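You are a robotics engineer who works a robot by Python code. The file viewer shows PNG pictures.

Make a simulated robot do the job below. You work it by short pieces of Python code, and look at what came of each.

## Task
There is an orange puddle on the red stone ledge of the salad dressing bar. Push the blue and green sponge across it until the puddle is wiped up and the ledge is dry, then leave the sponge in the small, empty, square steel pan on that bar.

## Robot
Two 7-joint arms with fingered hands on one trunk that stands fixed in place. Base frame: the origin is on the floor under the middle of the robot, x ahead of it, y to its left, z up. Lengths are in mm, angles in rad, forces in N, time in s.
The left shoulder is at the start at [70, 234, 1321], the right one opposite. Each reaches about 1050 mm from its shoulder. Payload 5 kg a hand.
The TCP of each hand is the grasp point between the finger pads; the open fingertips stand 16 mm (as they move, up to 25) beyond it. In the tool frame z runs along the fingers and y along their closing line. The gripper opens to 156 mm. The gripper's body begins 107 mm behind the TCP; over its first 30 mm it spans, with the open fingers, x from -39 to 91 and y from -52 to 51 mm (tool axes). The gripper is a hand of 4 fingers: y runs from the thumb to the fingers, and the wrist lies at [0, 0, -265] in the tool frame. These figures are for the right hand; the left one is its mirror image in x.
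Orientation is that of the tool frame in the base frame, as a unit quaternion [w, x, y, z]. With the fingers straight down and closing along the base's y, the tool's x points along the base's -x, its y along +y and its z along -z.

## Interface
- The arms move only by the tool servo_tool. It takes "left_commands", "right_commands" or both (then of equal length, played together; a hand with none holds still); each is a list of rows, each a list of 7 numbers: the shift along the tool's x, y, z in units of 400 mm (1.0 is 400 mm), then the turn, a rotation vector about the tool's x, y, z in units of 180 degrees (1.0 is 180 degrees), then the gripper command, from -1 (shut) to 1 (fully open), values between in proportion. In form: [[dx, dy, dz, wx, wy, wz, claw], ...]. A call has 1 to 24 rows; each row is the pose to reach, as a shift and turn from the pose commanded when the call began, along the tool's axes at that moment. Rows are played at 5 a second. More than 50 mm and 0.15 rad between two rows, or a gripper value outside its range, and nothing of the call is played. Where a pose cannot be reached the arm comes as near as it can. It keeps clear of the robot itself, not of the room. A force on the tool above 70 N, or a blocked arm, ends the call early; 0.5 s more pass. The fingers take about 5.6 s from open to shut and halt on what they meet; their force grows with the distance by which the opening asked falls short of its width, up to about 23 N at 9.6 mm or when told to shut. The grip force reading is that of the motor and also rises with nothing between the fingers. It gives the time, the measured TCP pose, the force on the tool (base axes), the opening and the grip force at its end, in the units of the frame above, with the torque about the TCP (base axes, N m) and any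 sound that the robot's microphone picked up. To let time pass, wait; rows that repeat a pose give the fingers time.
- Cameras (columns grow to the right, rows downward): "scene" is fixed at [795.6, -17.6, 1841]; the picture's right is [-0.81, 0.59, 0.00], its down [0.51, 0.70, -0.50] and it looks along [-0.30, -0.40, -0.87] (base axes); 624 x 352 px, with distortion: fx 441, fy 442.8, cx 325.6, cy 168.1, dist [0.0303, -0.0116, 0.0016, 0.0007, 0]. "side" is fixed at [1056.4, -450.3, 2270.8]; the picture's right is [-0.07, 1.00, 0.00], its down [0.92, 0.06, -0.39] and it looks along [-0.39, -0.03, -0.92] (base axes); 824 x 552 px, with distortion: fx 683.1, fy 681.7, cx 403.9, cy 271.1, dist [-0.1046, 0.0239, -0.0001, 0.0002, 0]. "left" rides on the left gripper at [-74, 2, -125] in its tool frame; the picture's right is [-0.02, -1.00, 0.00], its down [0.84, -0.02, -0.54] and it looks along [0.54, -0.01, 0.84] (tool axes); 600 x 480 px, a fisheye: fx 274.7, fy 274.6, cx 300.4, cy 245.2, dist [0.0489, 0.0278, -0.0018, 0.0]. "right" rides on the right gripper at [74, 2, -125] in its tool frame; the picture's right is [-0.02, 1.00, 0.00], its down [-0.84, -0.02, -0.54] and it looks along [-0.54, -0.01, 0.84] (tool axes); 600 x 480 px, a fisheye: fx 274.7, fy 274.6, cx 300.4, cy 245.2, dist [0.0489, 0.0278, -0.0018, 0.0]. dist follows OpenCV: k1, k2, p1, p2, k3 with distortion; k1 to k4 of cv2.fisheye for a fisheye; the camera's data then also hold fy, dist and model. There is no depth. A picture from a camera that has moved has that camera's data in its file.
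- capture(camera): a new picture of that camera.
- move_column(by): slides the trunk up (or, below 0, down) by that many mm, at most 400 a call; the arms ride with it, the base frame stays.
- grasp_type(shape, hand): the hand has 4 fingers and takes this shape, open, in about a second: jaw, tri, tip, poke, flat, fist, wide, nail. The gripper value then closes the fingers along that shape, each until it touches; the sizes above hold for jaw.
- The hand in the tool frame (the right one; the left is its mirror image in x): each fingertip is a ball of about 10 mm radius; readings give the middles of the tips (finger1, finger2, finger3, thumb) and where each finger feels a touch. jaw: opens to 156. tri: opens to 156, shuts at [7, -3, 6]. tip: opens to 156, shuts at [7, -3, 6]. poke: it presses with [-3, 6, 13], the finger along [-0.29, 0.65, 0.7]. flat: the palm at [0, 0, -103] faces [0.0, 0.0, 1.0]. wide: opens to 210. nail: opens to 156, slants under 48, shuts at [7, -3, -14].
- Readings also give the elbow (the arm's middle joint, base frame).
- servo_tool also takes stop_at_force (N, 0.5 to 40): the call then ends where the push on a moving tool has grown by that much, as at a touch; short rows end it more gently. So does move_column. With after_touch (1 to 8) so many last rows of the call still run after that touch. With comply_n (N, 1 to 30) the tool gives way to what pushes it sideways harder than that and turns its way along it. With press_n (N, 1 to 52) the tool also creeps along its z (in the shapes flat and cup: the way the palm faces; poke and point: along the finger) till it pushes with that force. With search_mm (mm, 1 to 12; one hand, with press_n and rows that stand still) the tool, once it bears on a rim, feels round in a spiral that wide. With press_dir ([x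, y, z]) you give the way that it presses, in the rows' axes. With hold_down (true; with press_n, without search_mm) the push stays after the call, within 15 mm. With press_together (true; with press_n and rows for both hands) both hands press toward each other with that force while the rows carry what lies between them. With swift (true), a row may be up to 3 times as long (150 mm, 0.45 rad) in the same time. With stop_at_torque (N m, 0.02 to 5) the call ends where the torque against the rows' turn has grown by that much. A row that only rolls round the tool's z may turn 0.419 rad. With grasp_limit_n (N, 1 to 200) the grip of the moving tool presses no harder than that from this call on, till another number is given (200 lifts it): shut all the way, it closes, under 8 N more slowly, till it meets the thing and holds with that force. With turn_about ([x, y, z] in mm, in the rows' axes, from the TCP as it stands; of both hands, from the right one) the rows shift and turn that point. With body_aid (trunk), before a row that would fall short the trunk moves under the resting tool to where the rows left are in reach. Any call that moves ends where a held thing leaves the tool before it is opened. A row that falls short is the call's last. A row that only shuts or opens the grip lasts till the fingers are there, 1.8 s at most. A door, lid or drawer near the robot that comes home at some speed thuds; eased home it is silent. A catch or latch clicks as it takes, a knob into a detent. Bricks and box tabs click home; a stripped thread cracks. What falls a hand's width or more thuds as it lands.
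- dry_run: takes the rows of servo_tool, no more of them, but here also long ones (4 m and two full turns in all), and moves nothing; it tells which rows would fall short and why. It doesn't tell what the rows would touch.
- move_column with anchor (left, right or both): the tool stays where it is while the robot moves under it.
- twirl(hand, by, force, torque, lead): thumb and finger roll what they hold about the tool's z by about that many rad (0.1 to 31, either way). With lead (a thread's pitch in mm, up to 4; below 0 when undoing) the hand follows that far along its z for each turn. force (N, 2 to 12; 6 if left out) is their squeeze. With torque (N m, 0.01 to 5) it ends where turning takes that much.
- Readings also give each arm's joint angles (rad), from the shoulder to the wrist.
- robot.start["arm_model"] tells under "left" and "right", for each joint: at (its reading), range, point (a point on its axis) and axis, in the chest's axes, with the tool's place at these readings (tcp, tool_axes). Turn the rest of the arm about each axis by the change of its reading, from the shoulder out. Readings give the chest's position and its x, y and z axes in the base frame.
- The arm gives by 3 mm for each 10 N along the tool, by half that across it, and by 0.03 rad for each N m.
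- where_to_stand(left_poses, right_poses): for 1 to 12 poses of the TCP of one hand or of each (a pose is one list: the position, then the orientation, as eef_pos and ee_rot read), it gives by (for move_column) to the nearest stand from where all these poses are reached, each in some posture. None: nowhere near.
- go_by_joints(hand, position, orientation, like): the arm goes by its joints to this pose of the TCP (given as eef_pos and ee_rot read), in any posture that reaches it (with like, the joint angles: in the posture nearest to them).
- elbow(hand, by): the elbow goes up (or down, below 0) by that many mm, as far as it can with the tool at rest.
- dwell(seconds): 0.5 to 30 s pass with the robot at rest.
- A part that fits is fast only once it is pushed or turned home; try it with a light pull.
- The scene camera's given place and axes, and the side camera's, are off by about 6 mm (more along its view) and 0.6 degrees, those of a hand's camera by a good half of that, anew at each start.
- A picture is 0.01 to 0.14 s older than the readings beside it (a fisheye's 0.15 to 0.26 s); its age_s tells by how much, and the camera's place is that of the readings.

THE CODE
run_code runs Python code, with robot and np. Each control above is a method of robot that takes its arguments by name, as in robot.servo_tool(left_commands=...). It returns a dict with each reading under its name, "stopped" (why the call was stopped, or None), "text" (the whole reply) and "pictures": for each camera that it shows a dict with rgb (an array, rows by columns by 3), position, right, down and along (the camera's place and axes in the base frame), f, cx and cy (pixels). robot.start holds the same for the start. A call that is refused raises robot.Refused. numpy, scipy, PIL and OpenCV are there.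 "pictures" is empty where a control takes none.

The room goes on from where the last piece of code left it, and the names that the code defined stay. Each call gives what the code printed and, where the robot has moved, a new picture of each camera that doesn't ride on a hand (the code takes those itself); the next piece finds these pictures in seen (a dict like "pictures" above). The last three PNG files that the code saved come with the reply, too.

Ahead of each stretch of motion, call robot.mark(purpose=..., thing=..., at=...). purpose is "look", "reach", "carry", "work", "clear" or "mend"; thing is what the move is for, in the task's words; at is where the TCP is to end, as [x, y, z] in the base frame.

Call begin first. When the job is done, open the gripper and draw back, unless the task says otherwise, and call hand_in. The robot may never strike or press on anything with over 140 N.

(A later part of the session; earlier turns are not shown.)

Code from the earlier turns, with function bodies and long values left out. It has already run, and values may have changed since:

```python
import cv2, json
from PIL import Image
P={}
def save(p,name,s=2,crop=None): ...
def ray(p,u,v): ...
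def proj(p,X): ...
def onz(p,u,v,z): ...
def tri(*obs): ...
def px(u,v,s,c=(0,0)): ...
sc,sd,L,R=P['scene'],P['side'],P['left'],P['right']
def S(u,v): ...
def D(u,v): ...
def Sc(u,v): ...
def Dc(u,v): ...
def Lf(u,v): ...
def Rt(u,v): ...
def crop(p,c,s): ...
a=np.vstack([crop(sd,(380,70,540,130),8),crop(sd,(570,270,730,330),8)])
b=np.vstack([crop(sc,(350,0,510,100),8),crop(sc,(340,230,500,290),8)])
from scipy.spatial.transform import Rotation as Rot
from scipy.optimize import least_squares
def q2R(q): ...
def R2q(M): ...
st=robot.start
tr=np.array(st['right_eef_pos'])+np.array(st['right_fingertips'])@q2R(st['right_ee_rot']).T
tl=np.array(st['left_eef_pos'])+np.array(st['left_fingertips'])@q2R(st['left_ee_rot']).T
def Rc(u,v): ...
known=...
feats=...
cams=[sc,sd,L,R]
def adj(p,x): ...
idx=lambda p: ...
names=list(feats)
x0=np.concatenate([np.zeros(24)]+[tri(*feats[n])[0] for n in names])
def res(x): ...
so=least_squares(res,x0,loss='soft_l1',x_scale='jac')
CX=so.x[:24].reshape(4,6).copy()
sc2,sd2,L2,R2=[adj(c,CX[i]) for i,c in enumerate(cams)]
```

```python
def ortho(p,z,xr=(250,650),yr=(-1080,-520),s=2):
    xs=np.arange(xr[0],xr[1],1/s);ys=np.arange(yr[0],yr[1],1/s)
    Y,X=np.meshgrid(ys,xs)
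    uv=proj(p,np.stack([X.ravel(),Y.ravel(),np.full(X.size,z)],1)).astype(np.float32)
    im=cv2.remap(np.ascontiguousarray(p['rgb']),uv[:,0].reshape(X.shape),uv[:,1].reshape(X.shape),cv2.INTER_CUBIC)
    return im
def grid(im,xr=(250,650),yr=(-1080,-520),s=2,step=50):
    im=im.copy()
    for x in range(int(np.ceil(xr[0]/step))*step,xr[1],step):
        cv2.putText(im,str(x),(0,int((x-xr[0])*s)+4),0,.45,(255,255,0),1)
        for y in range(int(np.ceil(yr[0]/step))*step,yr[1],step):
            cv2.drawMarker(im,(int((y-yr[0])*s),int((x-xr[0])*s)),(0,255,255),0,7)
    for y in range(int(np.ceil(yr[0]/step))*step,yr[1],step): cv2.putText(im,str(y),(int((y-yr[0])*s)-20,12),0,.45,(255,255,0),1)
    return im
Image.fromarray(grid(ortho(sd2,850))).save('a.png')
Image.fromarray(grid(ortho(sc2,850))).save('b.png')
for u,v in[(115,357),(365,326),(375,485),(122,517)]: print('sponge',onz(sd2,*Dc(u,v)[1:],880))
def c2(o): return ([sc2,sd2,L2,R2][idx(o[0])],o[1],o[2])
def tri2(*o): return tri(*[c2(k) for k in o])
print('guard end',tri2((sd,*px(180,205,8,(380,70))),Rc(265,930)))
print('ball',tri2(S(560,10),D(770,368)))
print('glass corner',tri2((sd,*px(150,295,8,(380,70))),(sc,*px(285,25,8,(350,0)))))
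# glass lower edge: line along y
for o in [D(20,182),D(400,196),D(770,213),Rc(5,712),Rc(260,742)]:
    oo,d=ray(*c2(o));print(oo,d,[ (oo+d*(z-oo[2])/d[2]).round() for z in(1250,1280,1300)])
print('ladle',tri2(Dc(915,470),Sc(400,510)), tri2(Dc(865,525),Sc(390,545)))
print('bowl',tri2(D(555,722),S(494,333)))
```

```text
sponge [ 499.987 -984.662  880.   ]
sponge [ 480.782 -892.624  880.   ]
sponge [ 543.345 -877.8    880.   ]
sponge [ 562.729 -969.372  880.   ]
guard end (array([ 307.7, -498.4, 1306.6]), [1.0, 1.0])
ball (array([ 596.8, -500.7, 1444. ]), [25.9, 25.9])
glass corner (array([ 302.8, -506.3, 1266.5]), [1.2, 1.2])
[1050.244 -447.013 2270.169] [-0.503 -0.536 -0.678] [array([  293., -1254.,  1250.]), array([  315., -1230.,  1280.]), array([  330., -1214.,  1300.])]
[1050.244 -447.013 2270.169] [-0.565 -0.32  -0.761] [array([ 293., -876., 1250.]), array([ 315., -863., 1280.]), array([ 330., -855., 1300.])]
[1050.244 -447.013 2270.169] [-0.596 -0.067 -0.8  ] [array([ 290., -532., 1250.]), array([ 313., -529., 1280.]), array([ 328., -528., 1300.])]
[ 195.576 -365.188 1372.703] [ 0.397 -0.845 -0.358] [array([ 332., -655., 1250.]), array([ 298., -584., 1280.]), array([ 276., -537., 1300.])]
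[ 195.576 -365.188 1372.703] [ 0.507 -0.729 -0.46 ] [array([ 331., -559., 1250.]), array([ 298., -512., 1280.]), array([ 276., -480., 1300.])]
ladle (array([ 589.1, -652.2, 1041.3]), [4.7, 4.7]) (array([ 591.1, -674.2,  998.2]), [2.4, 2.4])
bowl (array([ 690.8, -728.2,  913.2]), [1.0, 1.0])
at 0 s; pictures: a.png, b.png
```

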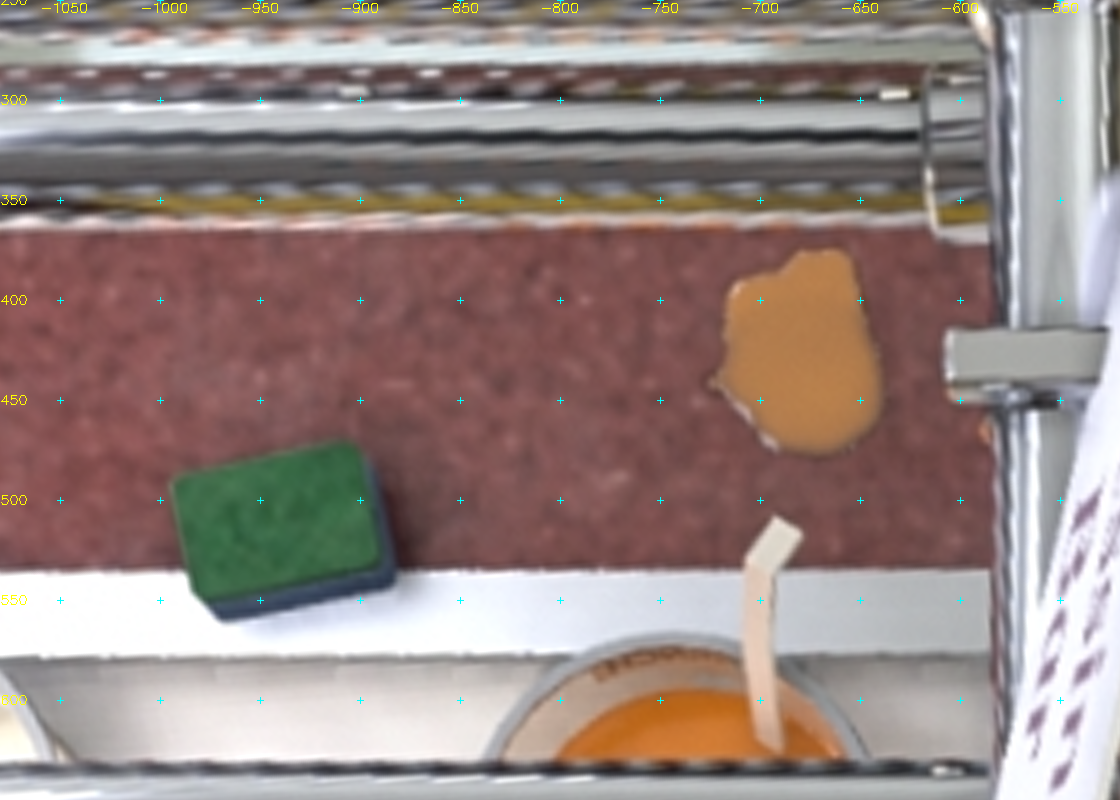

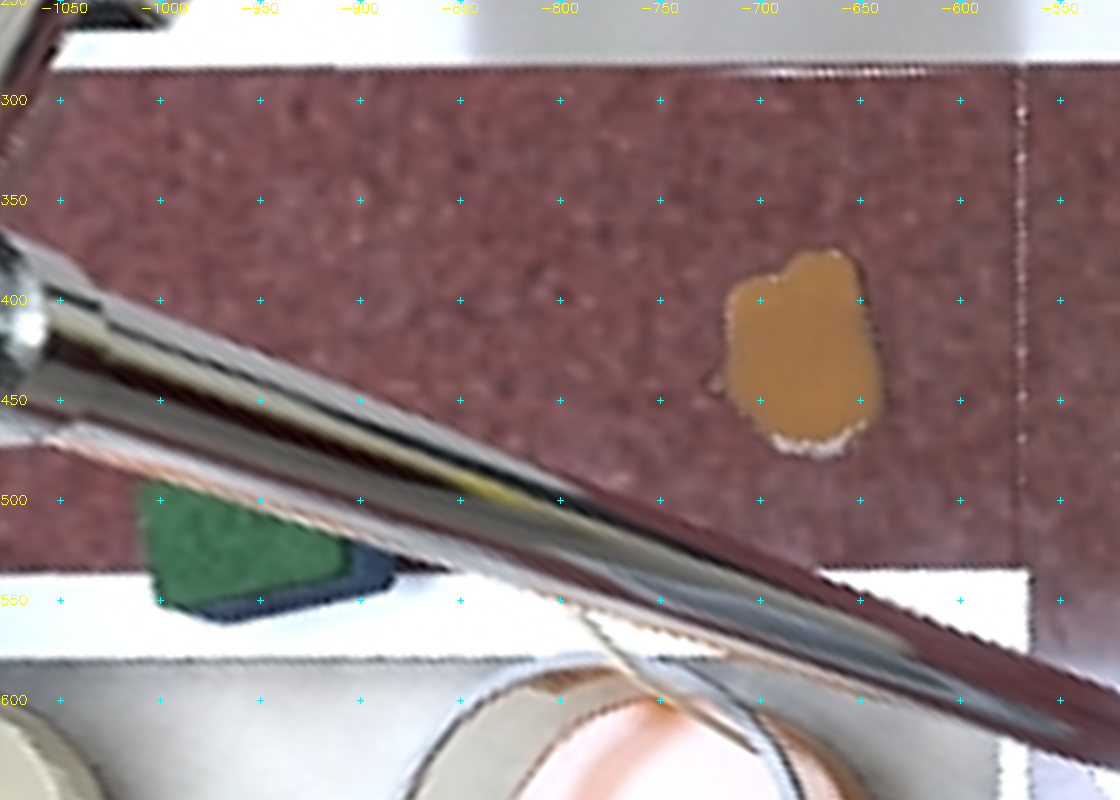

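```python
AM=robot.start['arm_model']['right']
def fk(q,chest):
    pts=[np.array(p,float) for p in AM['point']]+[np.array(AM['tcp'],float)]
    ax=[np.array(a,float)/np.linalg.norm(a) for a in AM['axis']]
    T=np.array(AM['tool_axes'],float).T
    for i in range(7):
        M=Rot.from_rotvec(ax[i]*(q[i]-AM['at'][i])).as_matrix()
        for j in range(i+1,8): pts[j]=pts[i]+M@(pts[j]-pts[i])
        for j in range(i+1,7): ax[j]=M@ax[j]
        T=M@T
    return np.array(pts)+chest,np.array(ax),T
def ik(q,p,Rm,chest):
    q=np.array(q,float)
    for it in range(60):
        pts,ax,T=fk(q,chest)
        e=np.r_[(p-pts[7])/300,Rot.from_matrix(Rm@T.T).as_rotvec()]
        if np.linalg.norm(e)<1e-4:break
        J=np.array([np.r_[np.cross(ax[i],pts[7]-pts[i])/300,ax[i]] for i in range(7)]).T
        q+=J.T@np.linalg.solve(J@J.T+1e-3*np.eye(6),e)
        q=np.clip(q,*np.array(AM['range']).T)
    return q,np.linalg.norm(e)
R0=np.diag([-1.,1,-1])
def ori(yaw,tilt): # yaw about base z from the start pose; tilt leans the fingers toward tool +x
    return Rot.from_euler('z',yaw,degrees=True).as_matrix()@R0@Rot.from_euler('y',tilt,degrees=True).as_matrix()
print(ori(102,15))
from scipy.interpolate import PchipInterpolator, CubicSpline
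def path(keys,n,ease=.25):
    K=np.array(keys,float)
    d=np.maximum(np.linalg.norm(np.diff(K[:,:3],axis=0),axis=1)/50,np.radians(np.linalg.norm(np.diff(K[:,3:5],axis=0),axis=1))/.15)
    s=np.r_[0,np.cumsum(d)];f=PchipInterpolator(s/s[-1],K)
    t=(np.arange(n)+.5)/n;v=np.minimum(1,np.minimum(t,1-t)/ease+.1);u=np.cumsum(v)/v.sum()
    return f(u)
def segd(a,b,c,d):
    A=a+np.linspace(0,1,40)[:,None]*(b-a);u=d-c
    t=np.clip((A-c)@u/(u@u),0,1);return np.linalg.norm(A-(c+t[:,None]*u),axis=1).min()
OBS={'glass':([303,-500,1265],[303,-2000,1265],4),'garm':([308,-498,1306],[625,-497,1480],22),'post':([625,-496,850],[625,-496,1500],20)}
def clear(pts,ax):
    segs=[(pts[1],pts[3],65),(pts[3],pts[4],60),(pts[4],pts[5],55),(pts[5]-50*ax[5],pts[5]+50*ax[5],52)]
    return {k:round(min(segd(a,b,np.array(c,float),np.array(d,float))-r-rr for a,b,r in segs)) for k,(c,d,rr) in OBS.items()}
def sim(W,q,chest,pr=True):
    for w in W:
        q,e=ik(q,w[:3],ori(w[3],w[4]),chest);pts,ax,T=fk(q,chest)
        if pr:print(w[:5].round(),'el',pts[3].round(),'wr',pts[5].round(),q.round(2),round(e,3),clear(pts,ax))
    return q
print('ladle2',onz(sd2,*D(238,548)[1:],1040),onz(sd2,*D(226,566)[1:],1020),'ladle1',onz(sd2,*Dc(915,470)[1:],1040))
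print('left bar',onz(L2,*Lf(130,520)[1:],850),onz(L2,*Lf(60,330)[1:],850))
ch=np.array([1,0.3,1320-230.])
W=path([[269,-365,1020,0,0,1],[385,-420,945,35,6,.8],[445,-610,925,75,13,.5],[507,-862,920,102,15,.35]],22)
q=sim(W,AM['at'],ch)
q=sim(np.array([[519.6,-921,875,102,15]]),q,ch)
print(robot.where_to_stand(right_poses=[[519.6,-921,875]+R2q(ori(102,15))])['text'])
```

```text
[[ 0.201 -0.978  0.054]
 [-0.945 -0.208 -0.253]
 [ 0.259  0.    -0.966]]
ladle2 [  571.404 -1044.879  1040.   ] [  583.926 -1062.421  1020.   ] ladle1 [ 583.693 -653.646 1040.   ]
left bar [326.496 554.541 850.   ] [585.702 541.696 850.   ]
[ 274. -365. 1016.    1.    0.] el [ -82. -547. 1141.] wr [ 275. -365. 1281.] [ 1.38  2.11 -0.85  2.38 -1.08  1.87  1.92] 0.0 {'glass': 34, 'garm': 17, 'post': 270}
[ 285. -366. 1009.    4.    1.] el [ -70. -552. 1142.] wr [ 288. -366. 1274.] [ 1.36  2.08 -0.87  2.36 -1.11  1.86  1.89] 0.0 {'glass': 32, 'garm': 18, 'post': 257}
[ 300. -369.  998.    8.    1.] el [ -53. -559. 1141.] wr [ 306. -368. 1263.] [ 1.33  2.03 -0.88  2.33 -1.15  1.85  1.84] 0.0 {'glass': 32, 'garm': 22, 'post': 239}
[ 319. -375.  985.   13.    2.] el [ -33. -567. 1140.] wr [ 328. -373. 1250.] [ 1.3   1.97 -0.91  2.3  -1.2   1.84  1.76] 0.0 {'glass': 35, 'garm': 31, 'post': 216}
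[ 340. -385.  970.   19.    3.] el [ -10. -573. 1136.] wr [ 355. -380. 1235.] [ 1.27  1.91 -0.93  2.24 -1.26  1.84  1.64] 0.0 {'glass': 25, 'garm': 37, 'post': 189}
[ 362. -399.  957.   26.    4.] el [  10. -578. 1131.] wr [ 380. -390. 1221.] [ 1.24  1.85 -0.95  2.18 -1.32  1.84  1.51] 0.0 {'glass': 22, 'garm': 39, 'post': 162}
[ 379. -414.  948.   32.    6.] el [  27. -581. 1127.] wr [ 401. -400. 1211.] [ 1.22  1.8  -0.96  2.12 -1.38  1.85  1.37] 0.0 {'glass': 23, 'garm': 43, 'post': 140}
[ 393. -431.  942.   39.    7.] el [  38. -583. 1123.] wr [ 417. -412. 1204.] [ 1.2   1.77 -0.96  2.07 -1.43  1.87  1.21] 0.0 {'glass': 26, 'garm': 47, 'post': 123}
[ 405. -457.  937.   46.    8.] el [  43. -583. 1121.] wr [ 431. -430. 1199.] [ 1.19  1.75 -0.96  2.01 -1.48  1.88  1.03] 0.0 {'glass': 30, 'garm': 51, 'post': 110}
[ 415. -489.  933.   54.   10.] el [  44. -584. 1121.] wr [ 441. -454. 1194.] [ 1.18  1.75 -0.97  1.95 -1.54  1.88  0.84] 0.0 {'glass': 34, 'garm': 56, 'post': 102}
[ 424. -525.  930.   61.   11.] el [  42. -583. 1122.] wr [ 448. -481. 1190.] [ 1.18  1.76 -0.97  1.89 -1.59  1.86  0.64] 0.0 {'glass': 37, 'garm': 62, 'post': 101}
[ 433. -563.  927.   68.   12.] el [  41. -583. 1123.] wr [ 454. -512. 1186.] [ 1.17  1.76 -0.98  1.82 -1.64  1.84  0.44] 0.0 {'glass': 39, 'garm': 71, 'post': 97}
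[ 442. -600.  925.   73.   13.] el [  41. -583. 1123.] wr [ 459. -543. 1183.] [ 1.16  1.76 -0.98  1.75 -1.68  1.8   0.26] 0.0 {'glass': 41, 'garm': 82, 'post': 93}
[ 452. -635.  924.   79.   13.] el [  44. -583. 1122.] wr [ 464. -575. 1182.] [ 1.16  1.75 -0.98  1.66 -1.72  1.77  0.09] 0.0 {'glass': 42, 'garm': 96, 'post': 87}
[ 462. -672.  923.   84.   14.] el [  50. -584. 1120.] wr [ 469. -609. 1180.] [ 1.15  1.74 -0.98  1.57 -1.75  1.74 -0.07] 0.0 {'glass': 45, 'garm': 113, 'post': 89}
[ 471. -710.  922.   88.   14.] el [  58. -585. 1116.] wr [ 474. -645. 1178.] [ 1.15  1.71 -0.97  1.47 -1.78  1.7  -0.23] 0.0 {'glass': 48, 'garm': 131, 'post': 100}
[ 481. -749.  921.   92.   15.] el [  71. -585. 1111.] wr [ 478. -682. 1177.] [ 1.15  1.67 -0.96  1.35 -1.81  1.67 -0.39] 0.0 {'glass': 52, 'garm': 151, 'post': 119}
[ 490. -785.  921.   96.   15.] el [  86. -585. 1105.] wr [ 483. -718. 1176.] [ 1.16  1.62 -0.94  1.22 -1.85  1.65 -0.54] 0.0 {'glass': 57, 'garm': 169, 'post': 143}
[ 497. -815.  920.   99.   15.] el [ 103. -584. 1098.] wr [ 486. -748. 1176.] [ 1.17  1.57 -0.92  1.1  -1.9   1.64 -0.66] 0.0 {'glass': 61, 'garm': 183, 'post': 167}
[ 502. -838.  920.  100.   15.] el [ 118. -583. 1094.] wr [ 489. -771. 1176.] [ 1.2   1.52 -0.9   1.   -1.95  1.63 -0.76] 0.0 {'glass': 66, 'garm': 191, 'post': 186}
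[ 505. -854.  920.  101.   15.] el [ 130. -581. 1091.] wr [ 492. -787. 1176.] [ 1.22  1.48 -0.88  0.92 -1.99  1.63 -0.83] 0.0 {'glass': 69, 'garm': 193, 'post': 200}
[ 507. -862.  920.  102.   15.] el [ 137. -580. 1089.] wr [ 493. -795. 1176.] [ 1.24  1.46 -0.88  0.88 -2.01  1.63 -0.87] 0.0 {'glass': 70, 'garm': 192, 'post': 208}
[ 520. -921.  875.  102.   15.] el [ 201. -561. 1084.] wr [ 505. -854. 1131.] [ 1.36  1.27 -0.86  0.47 -2.18  1.51 -1.07] 0.0 {'glass': 107, 'garm': 166, 'post': 264}
by: None
at 0 s; pictures: scene, side
```

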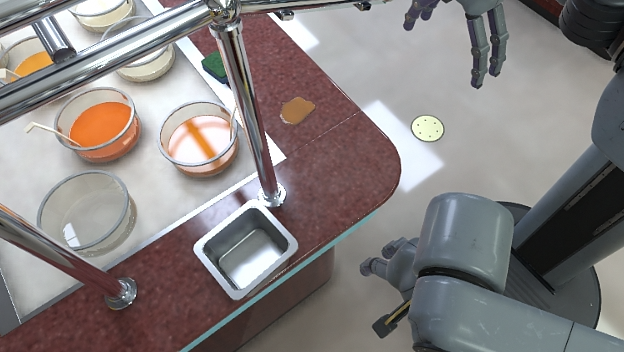

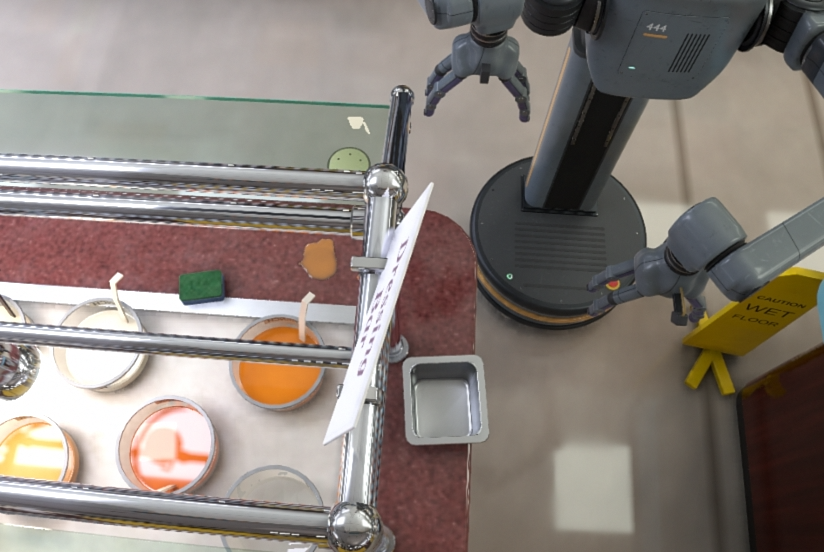

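```python
for yaw in(102,-78):
  for t in (15,17,19,21,24,28):
    tt=t if yaw>0 else -t
    print(yaw,t,robot.where_to_stand(right_poses=[[519.6,-921,875]+R2q(ori(yaw,tt))])['text'])
def rows_from(p0,Rm0,W):
    out=[]
    for w in W:
        Rm=ori(w[3],w[4])
        out.append(list(Rm0.T@(np.array(w[:3])-p0)/400)+list(Rot.from_matrix(Rm0.T@Rm).as_rotvec()/np.pi)+[float(np.clip(w[5],-1,1))])
    return [[float(x) for x in r] for r in out]
p0=np.array(st['right_eef_pos']);Rm0=q2R(st['right_ee_rot'])
W2=np.vstack([W,[519.6,-921,875,102,15,.35]]);W2[:,2]+=230
r=robot.dry_run(right_commands=rows_from(p0,Rm0,W2));print(r['text'],r.keys())
```

```text
102 15 by: None
102 17 by: None
102 19 by: -100.0
102 21 by: -200.0
102 24 by: -200.0
102 28 by: -200.0
-78 15 by: None
-78 17 by: None
-78 19 by: -100.0
-78 21 by: -200.0
-78 24 by: -200.0
-78 28 by: -200.0
every row is in reach
right fingertips at the last pose, as now bent (base frame): [[438.0, -961.0, 1106.0], [429.0, -920.0, 1094.0], [599.0, -884.0, 1094.0], [608.0, -925.0, 1106.0]] dict_keys(['stopped', 'text', 'every row is in reach', 'right fingertips at the last pose, as now bent (base frame)', 'pictures'])
at 0 s; pictures: scene, side
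```

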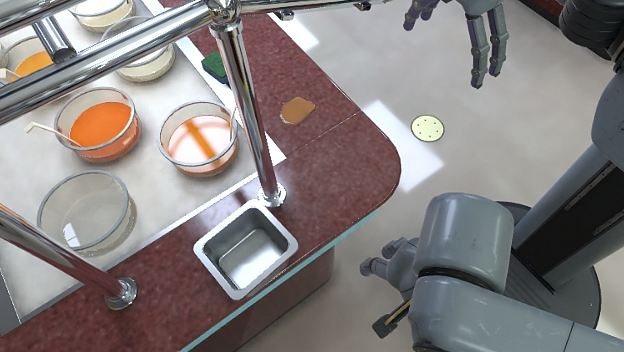

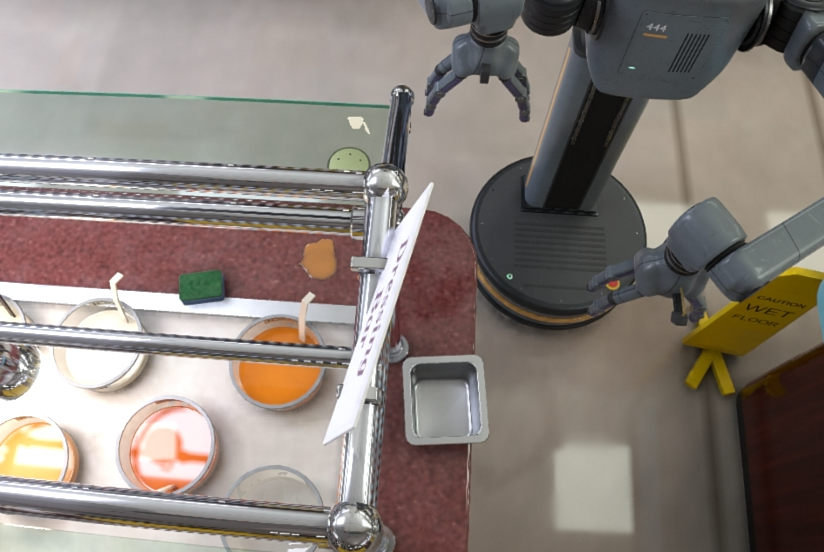

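```python
def clear(pts,ax):
    fe=pts[4]+ax[4]*((pts[5]-pts[4])@ax[4])
    segs=[(pts[1],pts[3],65),(pts[3],pts[4],60),(pts[4],fe,50),(fe,pts[5],50)]
    return {k:round(min(segd(a,b,np.array(c,float),np.array(d,float))-r-rr for a,b,r in segs)) for k,(c,d,rr) in OBS.items()}
for t in(9,11,13):
    W2[-1,4]=t;print(t,robot.dry_run(right_commands=rows_from(p0,Rm0,W2))['text'][:200])
BY=-230
ch0=np.array([1,.3,1320.]);ch=ch0+[0,0,BY]
WA=path([[269.1,-364.7,1250,0,0,1],[300,-310,1145,40,0,.6]],7,.35)
q=sim(WA,AM['at'],ch0)
for dz in range(0,BY-1,-23):
    pts,ax,T=fk(q,ch0+[0,0,dz]);print(dz,clear(pts,ax))
WB=path([[300,-310,915,40,0,.6],[385,-440,906,66,9,.45],[440,-610,905,86,15,.35],[505.5,-855,908,102,15,.35]],20)
q=sim(WB,q,ch)
print(robot.dry_run(right_commands=rows_from(p0,Rm0,WA))['text'])
```

```text
9 right hand would fall short: row 23 (row 23: the arm is stretched; short by 6.0 mm and 0.0 rad; another posture of the arm reaches the last pose; with body_aid the robot looks for a place from which t
11 every row is in reach
right fingertips at the last pose, as now bent (base frame): [[438.0, -961.0, 1104.0], [429.0, -919.0, 1096.0], [599.0, -883.0, 1096.0], [608.0, -925.0, 1104.0]]
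13 every row is in reach
right fingertips at the last pose, as now bent (base frame): [[438.0, -961.0, 1105.0], [429.0, -919.0, 1095.0], [599.0, -883.0, 1095.0], [608.0, -925.0, 1105.0]]
[ 271. -361. 1244.    2.    0.] el [ -86. -545. 1370.] wr [ 271. -361. 1508.] [ 1.39  2.12 -0.86  2.39 -1.08  1.87  1.91] 0.0 {'glass': 184, 'garm': 125, 'post': 267}
[ 275. -354. 1229.    8.    0.] el [ -80. -548. 1368.] wr [ 275. -354. 1493.] [ 1.4   2.11 -0.9   2.42 -1.11  1.84  1.84] 0.0 {'glass': 172, 'garm': 114, 'post': 263}
[ 281. -343. 1208.   16.    0.] el [ -72. -553. 1366.] wr [ 281. -343. 1473.] [ 1.39  2.08 -0.94  2.45 -1.14  1.79  1.73] 0.0 {'glass': 155, 'garm': 100, 'post': 258}
[ 288. -332. 1187.   24.    0.] el [ -61. -557. 1364.] wr [ 288. -332. 1452.] [ 1.38  2.05 -0.99  2.47 -1.19  1.75  1.64] 0.0 {'glass': 139, 'garm': 87, 'post': 253}
[ 294. -321. 1166.   32.    0.] el [ -49. -562. 1363.] wr [ 294. -321. 1431.] [ 1.36  2.02 -1.03  2.49 -1.23  1.71  1.54] 0.0 {'glass': 124, 'garm': 74, 'post': 249}
[ 298. -313. 1151.   38.    0.] el [ -38. -566. 1362.] wr [ 298. -313. 1416.] [ 1.34  1.99 -1.06  2.5  -1.27  1.68  1.47] 0.0 {'glass': 114, 'garm': 65, 'post': 247}
[ 300. -310. 1145.   40.    0.] el [ -34. -568. 1361.] wr [ 300. -310. 1410.] [ 1.34  1.97 -1.07  2.51 -1.29  1.66  1.44] 0.0 {'glass': 110, 'garm': 62, 'post': 246}
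0 {'glass': 110, 'garm': 62, 'post': 246}
-23 {'glass': 92, 'garm': 47, 'post': 246}
-46 {'glass': 75, 'garm': 34, 'post': 246}
-69 {'glass': 61, 'garm': 26, 'post': 246}
-92 {'glass': 49, 'garm': 23, 'post': 246}
-115 {'glass': 42, 'garm': 25, 'post': 246}
-138 {'glass': 40, 'garm': 32, 'post': 246}
-161 {'glass': 43, 'garm': 43, 'post': 246}
-184 {'glass': 51, 'garm': 58, 'post': 246}
-207 {'glass': 64, 'garm': 74, 'post': 246}
-230 {'glass': 79, 'garm': 93, 'post': 246}
[ 305. -316.  914.   41.    0.] el [ -29. -569. 1131.] wr [ 306. -314. 1179.] [ 1.33  1.96 -1.07  2.49 -1.3   1.67  1.41] 0.0 {'glass': 75, 'garm': 90, 'post': 239}
[ 314. -327.  913.   44.    1.] el [ -21. -571. 1130.] wr [ 319. -322. 1178.] [ 1.32  1.94 -1.07  2.45 -1.32  1.69  1.35] 0.0 {'glass': 69, 'garm': 85, 'post': 225}
[ 327. -344.  912.   48.    3.] el [ -10. -574. 1129.] wr [ 336. -334. 1176.] [ 1.3   1.91 -1.08  2.39 -1.35  1.71  1.25] 0.0 {'glass': 61, 'garm': 79, 'post': 205}
[ 344. -368.  909.   53.    5.] el [   2. -577. 1127.] wr [ 357. -350. 1173.] [ 1.29  1.87 -1.08  2.32 -1.4   1.74  1.12] 0.0 {'glass': 54, 'garm': 74, 'post': 182}
[ 363. -398.  907.   59.    7.] el [  12. -579. 1124.] wr [ 379. -372. 1170.] [ 1.27  1.84 -1.08  2.24 -1.45  1.77  0.96] 0.0 {'glass': 50, 'garm': 72, 'post': 157}
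[ 380. -430.  906.   64.    8.] el [  19. -580. 1123.] wr [ 397. -394. 1168.] [ 1.26  1.82 -1.08  2.17 -1.5   1.79  0.8 ] 0.0 {'glass': 49, 'garm': 72, 'post': 138}
[ 394. -462.  906.   69.   10.] el [  21. -581. 1123.] wr [ 411. -419. 1166.] [ 1.25  1.82 -1.08  2.1  -1.56  1.79  0.65] 0.0 {'glass': 50, 'garm': 73, 'post': 125}
[ 407. -497.  905.   74.   12.] el [  22. -581. 1123.] wr [ 422. -445. 1164.] [ 1.24  1.81 -1.08  2.03 -1.61  1.79  0.5 ] 0.0 {'glass': 50, 'garm': 77, 'post': 119}
[ 418. -533.  905.   78.   13.] el [  22. -581. 1124.] wr [ 430. -473. 1163.] [ 1.23  1.82 -1.08  1.97 -1.65  1.77  0.35] 0.0 {'glass': 49, 'garm': 84, 'post': 119}
[ 428. -569.  905.   82.   14.] el [  22. -581. 1124.] wr [ 437. -503. 1161.] [ 1.23  1.82 -1.09  1.9  -1.69  1.75  0.21] 0.0 {'glass': 49, 'garm': 93, 'post': 118}
[ 438. -605.  905.   86.   15.] el [  24. -581. 1123.] wr [ 444. -536. 1161.] [ 1.22  1.81 -1.09  1.81 -1.72  1.71  0.07] 0.0 {'glass': 49, 'garm': 107, 'post': 116}
[ 449. -640.  905.   89.   15.] el [  28. -582. 1122.] wr [ 451. -572. 1161.] [ 1.22  1.8  -1.09  1.72 -1.74  1.69 -0.06] 0.0 {'glass': 50, 'garm': 124, 'post': 120}
[ 459. -676.  905.   91.   15.] el [  36. -583. 1119.] wr [ 457. -607. 1161.] [ 1.22  1.78 -1.09  1.62 -1.75  1.66 -0.19] 0.0 {'glass': 51, 'garm': 141, 'post': 131}
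[ 469. -711.  906.   94.   15.] el [  46. -584. 1116.] wr [ 464. -643. 1161.] [ 1.22  1.74 -1.08  1.51 -1.77  1.64 -0.32] 0.0 {'glass': 53, 'garm': 159, 'post': 148}
[ 478. -747.  906.   97.   15.] el [  60. -585. 1111.] wr [ 471. -679. 1162.] [ 1.22  1.7  -1.07  1.38 -1.79  1.62 -0.44] 0.0 {'glass': 56, 'garm': 176, 'post': 170}
[ 488. -783.  907.   99.   15.] el [  78. -586. 1105.] wr [ 477. -715. 1162.] [ 1.22  1.65 -1.05  1.25 -1.82  1.61 -0.57] 0.0 {'glass': 60, 'garm': 191, 'post': 194}
[ 495. -812.  907.  100.   15.] el [  95. -585. 1100.] wr [ 483. -744. 1163.] [ 1.24  1.6  -1.03  1.13 -1.86  1.6  -0.67] 0.0 {'glass': 64, 'garm': 195, 'post': 216}
[ 500. -833.  908.  101.   15.] el [ 110. -584. 1096.] wr [ 487. -766. 1163.] [ 1.25  1.55 -1.01  1.03 -1.9   1.6  -0.75] 0.0 {'glass': 67, 'garm': 196, 'post': 233}
[ 504. -848.  908.  102.   15.] el [ 121. -582. 1093.] wr [ 490. -781. 1163.] [ 1.27  1.51 -1.    0.96 -1.93  1.59 -0.8 ] 0.0 {'glass': 69, 'garm': 196, 'post': 245}
[ 506. -855.  908.  102.   15.] el [ 128. -581. 1092.] wr [ 491. -788. 1164.] [ 1.28  1.5  -0.99  0.92 -1.94  1.59 -0.83] 0.0 {'glass': 70, 'garm': 195, 'post': 251}
every row is in reach
right fingertips at the last pose, as now bent (base frame): [[226.0, -257.0, 1140.0], [260.0, -229.0, 1140.0], [372.0, -362.0, 1140.0], [338.0, -390.0, 1140.0]]
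at 0 s; pictures: scene, side
```

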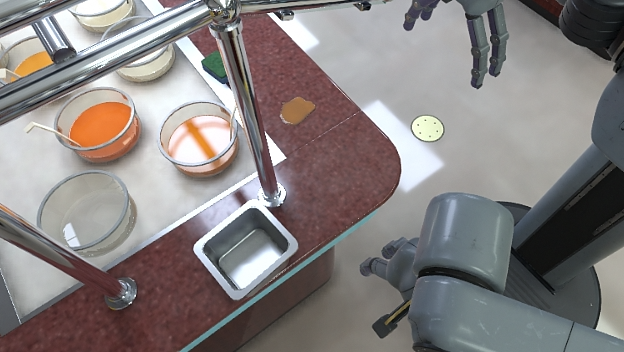

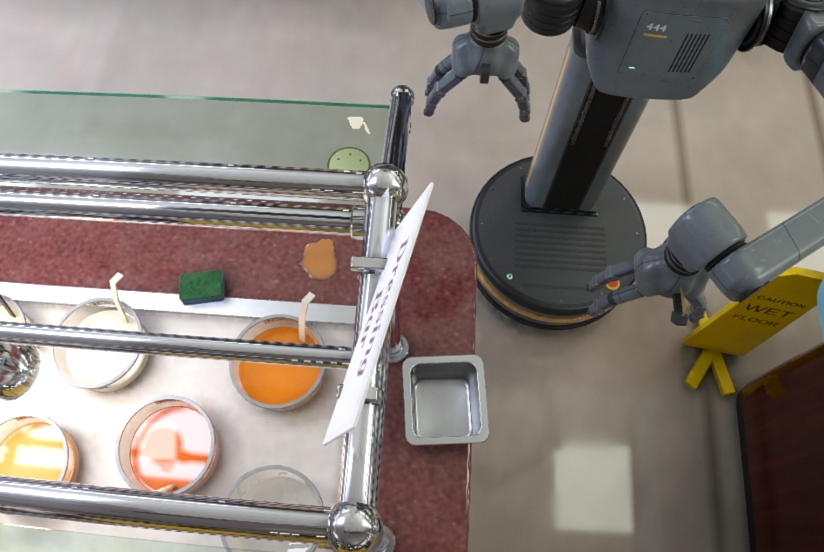

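```python
last=robot.start
def show(r):
    print('stopped',r['stopped'])
    print('\n'.join(l for l in r['text'].split('\n') if not l.startswith('left_') and not l.startswith('chest axes')))
CMD=[np.array(st['right_eef_pos']),q2R(st['right_ee_rot'])]
def go(W,**kw):
    global last,CMD
    r=robot.servo_tool(right_commands=rows_from(CMD[0],CMD[1],W),**kw);last=r
    if r['stopped'] or 'press_n' in kw: CMD=[np.array(r['right_eef_pos']),q2R(r['right_ee_rot'])]
    else: CMD=[np.array(W[-1][:3],float),ori(W[-1][3],W[-1][4])]
    show(r);return r
robot.mark(purpose='reach',thing='blue and green sponge',at=[305,-313,1148])
WA=path([[269.1,-364.7,1250,0,0,1],[305,-313,1148,40,0,.6]],7,.35)
r=go(WA)
q=np.array(r['right_joint angles'])
for dz in range(0,BY-1,-23):
    pts,ax,T=fk(q,np.array(r['chest position'])+[0,0,dz]);print(dz,clear(pts,ax))
```

```text
stopped None
t: 1.9
right_eef_pos: [304.2, -313.1, 1148.3]
right_ee_rot: [-0.001, -0.34, 0.94, -0.002]
right_force: [-1.0, 0.1, 0.1]
right_ft_torque: [0.0, 0.0, -0.04]
right_opening: 124.8
right_finger_force: 0.0
right_shape: jaw
right_fingertips: [[21.9, 66.3, 6.8], [-22.0, 67.5, 6.9], [-21.5, -66.6, 7.1], [21.5, -71.3, 6.8]]
right_joint angles: [1.297, 1.962, -1.031, 2.494, -1.285, 1.66, 1.449]
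right_elbow: [-28.8, -570.3, 1367.5]
right joints allow a turn about the tool's z of: [1.571, -4.363]
trunk travel left (down, up): [-707.0, 233.0]
chest position: [1.2, 0.2, 1320.4]
0 {'glass': 111, 'garm': 61, 'post': 241}
-23 {'glass': 92, 'garm': 46, 'post': 241}
-46 {'glass': 75, 'garm': 33, 'post': 241}
-69 {'glass': 60, 'garm': 24, 'post': 241}
-92 {'glass': 47, 'garm': 20, 'post': 241}
-115 {'glass': 39, 'garm': 21, 'post': 241}
-138 {'glass': 36, 'garm': 28, 'post': 241}
-161 {'glass': 39, 'garm': 39, 'post': 241}
-184 {'glass': 47, 'garm': 54, 'post': 241}
-207 {'glass': 60, 'garm': 70, 'post': 241}
-230 {'glass': 75, 'garm': 89, 'post': 241}
at 2 s; pictures: scene, side
```

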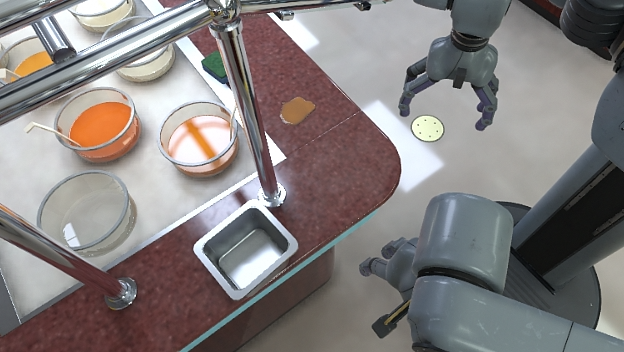

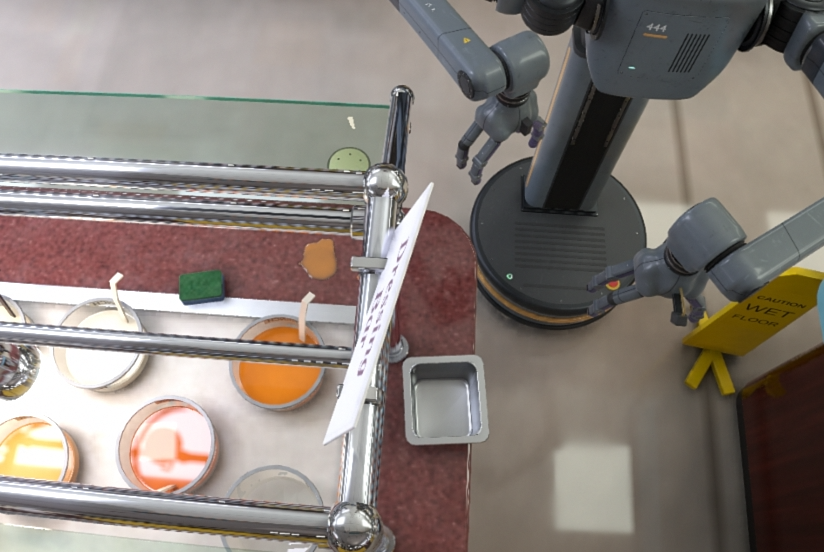

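```python
R1=robot.capture(camera='right')['pictures']['right'];save(R1,'a.png',2)
robot.mark(purpose='reach',thing='blue and green sponge',at=[305,-313,918])
r=robot.move_column(by=BY);last=r;show(r)
CMD[0]=CMD[0]+[0,0,BY]
WB=path([[305,-313,918,40,0,.6],[385,-440,906,66,9,.45],[440,-610,905,86,14,.35],[505.5,-855,908,102,14,.35]],20)
q=sim(WB,r['right_joint angles'],np.array(r['chest position']))
print(robot.dry_run(right_commands=rows_from(*CMD,WB))['text'])
L1=robot.capture(camera='left')['pictures']['left'];save(L1,'b.png',2)
```

```text
stopped None
t: 5.1
right_eef_pos: [302.9, -312.4, 919.6]
right_ee_rot: [0.0, -0.339, 0.941, -0.003]
right_force: [-0.1, -0.2, -0.5]
right_ft_torque: [0.04, -0.01, 0.0]
right_opening: 122.0
right_finger_force: 0.0
right_shape: jaw
right_fingertips: [[22.3, 72.1, 5.9], [-22.1, 72.8, 6.7], [-22.5, -71.9, 6.3], [22.4, -71.4, 6.1]]
right_joint angles: [1.292, 1.965, -1.021, 2.492, -1.279, 1.662, 1.447]
right_elbow: [-30.6, -571.2, 1135.2]
trunk travel left (down, up): [-477.0, 463.0]
chest position: [-0.3, 0.0, 1091.0]
[ 309. -318.  917.   41.    1.] el [ -26. -570. 1137.] wr [ 311. -317. 1182.] [ 1.28  1.95 -1.03  2.47 -1.29  1.66  1.41] 0.0 {'glass': 70, 'garm': 85, 'post': 233}
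[ 318. -329.  916.   44.    2.] el [ -19. -572. 1136.] wr [ 323. -324. 1180.] [ 1.27  1.93 -1.03  2.43 -1.31  1.68  1.34] 0.0 {'glass': 64, 'garm': 80, 'post': 220}
[ 330. -346.  913.   48.    3.] el [  -8. -575. 1134.] wr [ 340. -336. 1178.] [ 1.25  1.9  -1.04  2.38 -1.35  1.71  1.25] 0.0 {'glass': 57, 'garm': 76, 'post': 202}
[ 346. -369.  911.   53.    5.] el [   3. -578. 1132.] wr [ 359. -351. 1174.] [ 1.24  1.87 -1.04  2.31 -1.39  1.74  1.12] 0.0 {'glass': 52, 'garm': 72, 'post': 179}
[ 364. -399.  908.   59.    7.] el [  13. -580. 1129.] wr [ 380. -372. 1171.] [ 1.22  1.84 -1.04  2.24 -1.45  1.76  0.96] 0.0 {'glass': 48, 'garm': 70, 'post': 156}
[ 380. -430.  906.   64.    9.] el [  18. -581. 1128.] wr [ 397. -394. 1168.] [ 1.21  1.83 -1.04  2.17 -1.5   1.78  0.81] 0.0 {'glass': 48, 'garm': 70, 'post': 137}
[ 394. -462.  906.   69.   10.] el [  20. -581. 1128.] wr [ 410. -419. 1166.] [ 1.2   1.82 -1.04  2.1  -1.55  1.78  0.65] 0.0 {'glass': 48, 'garm': 72, 'post': 125}
[ 406. -497.  905.   74.   11.] el [  20. -581. 1128.] wr [ 421. -446. 1165.] [ 1.19  1.82 -1.04  2.03 -1.59  1.77  0.5 ] 0.0 {'glass': 48, 'garm': 76, 'post': 120}
[ 418. -532.  905.   78.   13.] el [  20. -581. 1129.] wr [ 429. -476. 1163.] [ 1.19  1.82 -1.05  1.96 -1.63  1.75  0.35] 0.0 {'glass': 48, 'garm': 83, 'post': 120}
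[ 428. -569.  905.   82.   14.] el [  20. -581. 1129.] wr [ 437. -507. 1162.] [ 1.18  1.82 -1.05  1.89 -1.67  1.73  0.2 ] 0.0 {'glass': 47, 'garm': 94, 'post': 119}
[ 438. -605.  905.   86.   14.] el [  23. -581. 1128.] wr [ 443. -541. 1162.] [ 1.18  1.82 -1.05  1.8  -1.69  1.7   0.07] 0.0 {'glass': 48, 'garm': 108, 'post': 117}
[ 449. -640.  905.   89.   14.] el [  28. -582. 1126.] wr [ 450. -576. 1162.] [ 1.17  1.8  -1.05  1.71 -1.71  1.67 -0.07] 0.0 {'glass': 48, 'garm': 125, 'post': 122}
[ 459. -676.  905.   91.   14.] el [  36. -583. 1123.] wr [ 457. -612. 1162.] [ 1.17  1.77 -1.05  1.6  -1.73  1.65 -0.2 ] 0.0 {'glass': 50, 'garm': 143, 'post': 134}
[ 469. -711.  906.   94.   14.] el [  47. -584. 1119.] wr [ 464. -648. 1162.] [ 1.17  1.74 -1.04  1.49 -1.75  1.63 -0.32] 0.0 {'glass': 52, 'garm': 161, 'post': 151}
[ 478. -747.  906.   97.   14.] el [  62. -585. 1113.] wr [ 471. -684. 1163.] [ 1.17  1.7  -1.03  1.37 -1.77  1.62 -0.45] 0.0 {'glass': 56, 'garm': 177, 'post': 173}
[ 488. -783.  907.   99.   14.] el [  80. -586. 1106.] wr [ 478. -720. 1163.] [ 1.18  1.64 -1.01  1.23 -1.81  1.61 -0.58] 0.0 {'glass': 60, 'garm': 192, 'post': 198}
[ 495. -812.  907.  100.   14.] el [  98. -585. 1100.] wr [ 484. -749. 1164.] [ 1.19  1.58 -0.98  1.11 -1.85  1.61 -0.68] 0.0 {'glass': 64, 'garm': 195, 'post': 220}
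[ 500. -833.  908.  101.   14.] el [ 114. -583. 1095.] wr [ 488. -771. 1164.] [ 1.21  1.53 -0.96  1.01 -1.9   1.61 -0.76] 0.0 {'glass': 67, 'garm': 196, 'post': 237}
[ 504. -848.  908.  102.   14.] el [ 125. -582. 1092.] wr [ 491. -785. 1165.] [ 1.23  1.5  -0.95  0.93 -1.93  1.61 -0.82] 0.0 {'glass': 70, 'garm': 196, 'post': 249}
[ 506. -855.  908.  102.   14.] el [ 132. -581. 1091.] wr [ 492. -792. 1165.] [ 1.25  1.48 -0.94  0.9  -1.96  1.61 -0.85] 0.0 {'glass': 71, 'garm': 195, 'post': 255}
every row is in reach
right fingertips at the last pose, as now bent (base frame): [[439.0, -892.0, 908.0], [430.0, -850.0, 897.0], [571.0, -820.0, 897.0], [579.0, -862.0, 908.0]]
at 5 s; pictures: scene, side, a.png, b.png
```

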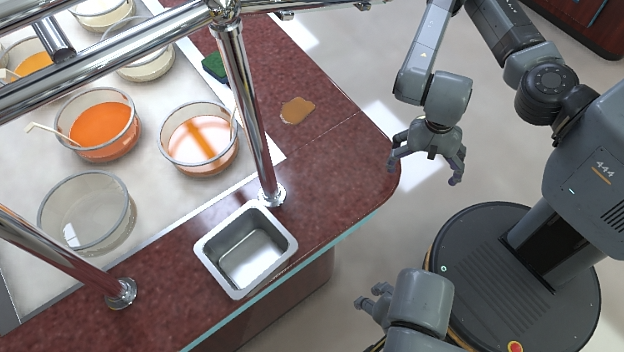

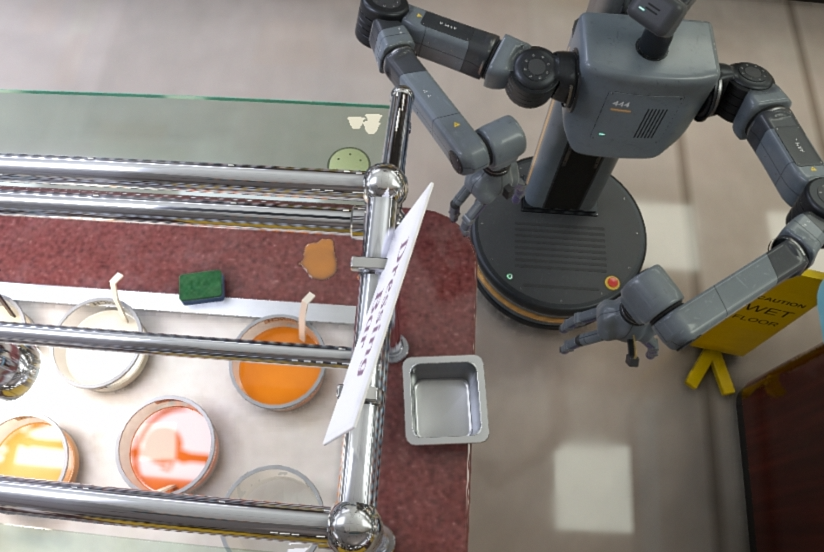

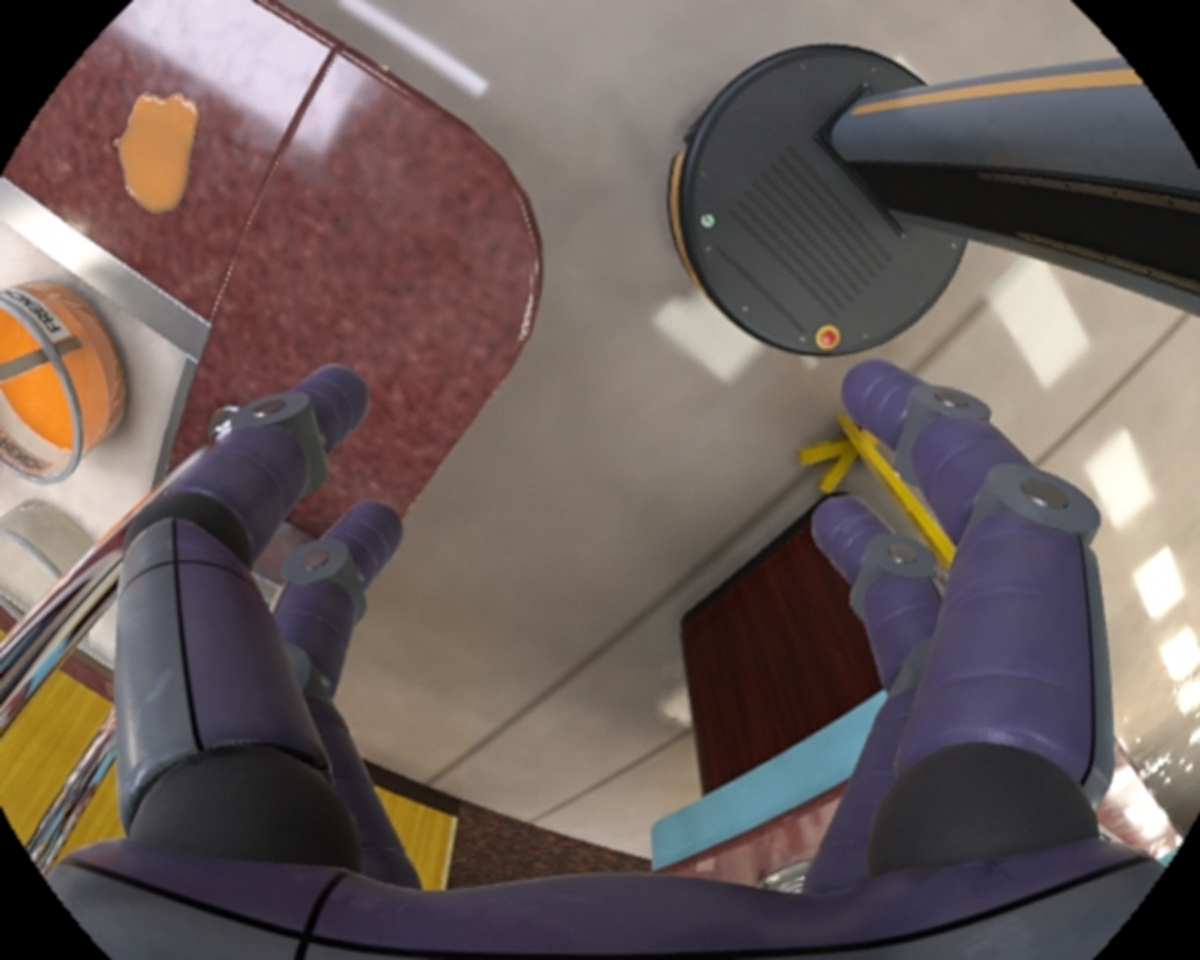

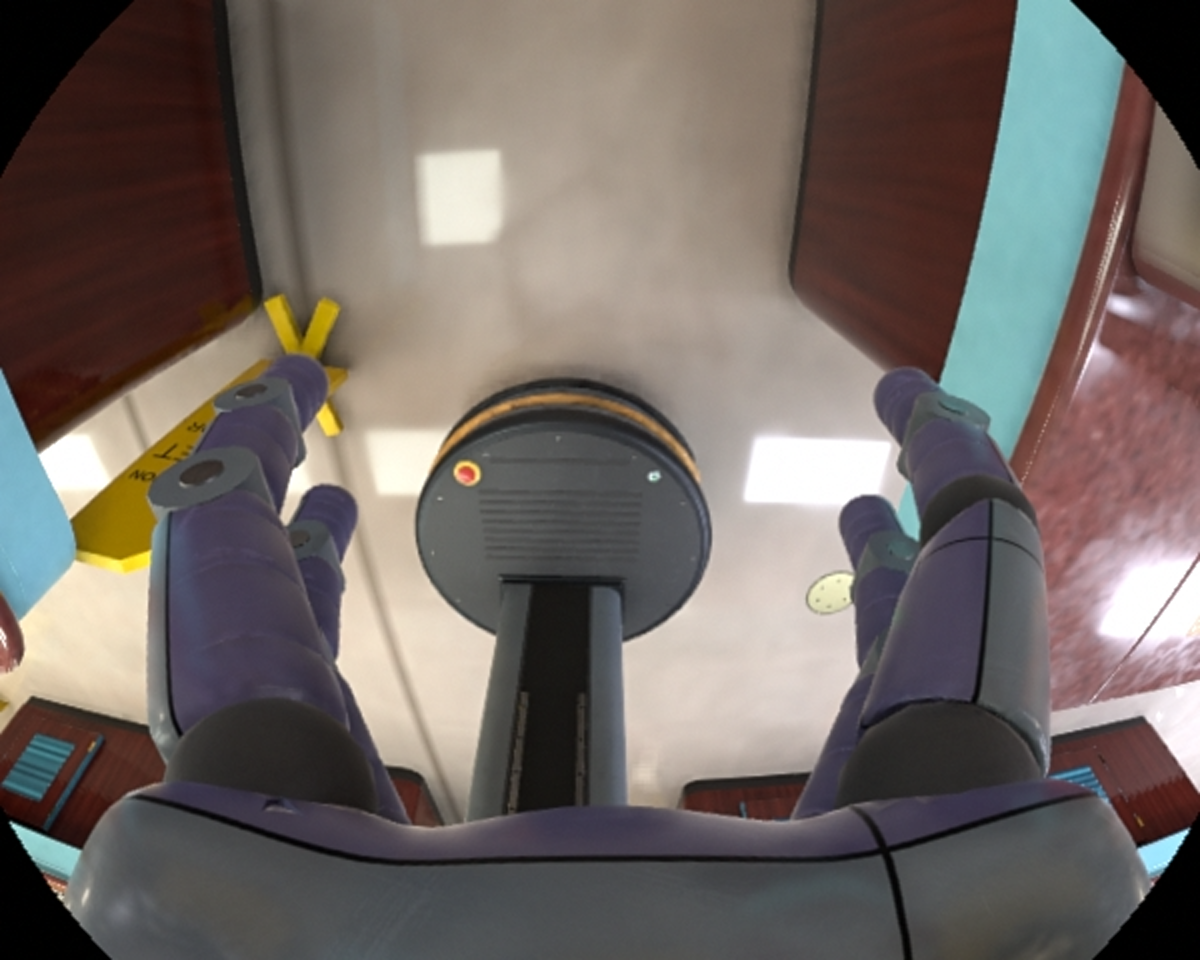

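```python
WB=path([[305,-313,918,40,0,.6],[385,-440,906,66,9,.45],[440,-610,905,86,14,.3],[506.5,-860,908,102,14,.25]],20)
robot.mark(purpose='reach',thing='blue and green sponge',at=[506.5,-860,908])
r=go(WB)
R3=robot.capture(camera='right')['pictures']['right'];save(R3,'a.png',2)
print({k:v for k,v in R3.items() if k!='rgb'})
```

```text
stopped None
t: 9.6
right_eef_pos: [505.9, -860.4, 909.0]
right_ee_rot: [0.077, 0.771, -0.626, 0.093]
right_force: [0.2, -0.7, -0.1]
right_ft_torque: [-0.02, 0.0, 0.01]
right_opening: 97.8
right_finger_force: 0.0
right_shape: jaw
right_fingertips: [[22.2, 59.2, 6.1], [-22.4, 58.9, 5.6], [-21.9, -59.1, 6.1], [22.0, -59.0, 6.4]]
right_joint angles: [1.218, 1.457, -0.878, 0.866, -1.99, 1.621, -0.864]
right_elbow: [137.6, -579.6, 1087.3]
right joints allow a turn about the tool's z of: [3.84, -2.094]
trunk travel left (down, up): [-477.0, 463.0]
chest position: [-0.1, -0.3, 1091.1]
{'position': array([ 513.7, -901.9, 1046.7]), 'right': array([-0.983, -0.183, -0.004]), 'down': array([-0.174,  0.929,  0.328]), 'along': array([-0.056,  0.323, -0.945]), 'f': 274.7, 'cx': 300.4, 'cy': 245.2, 'fy': 274.6, 'dist': array([ 0.049,  0.028, -0.002,  0.   ]), 'model': 'fisheye', 'age_s': 0.196}
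at 10 s; pictures: scene, side, a.png
```

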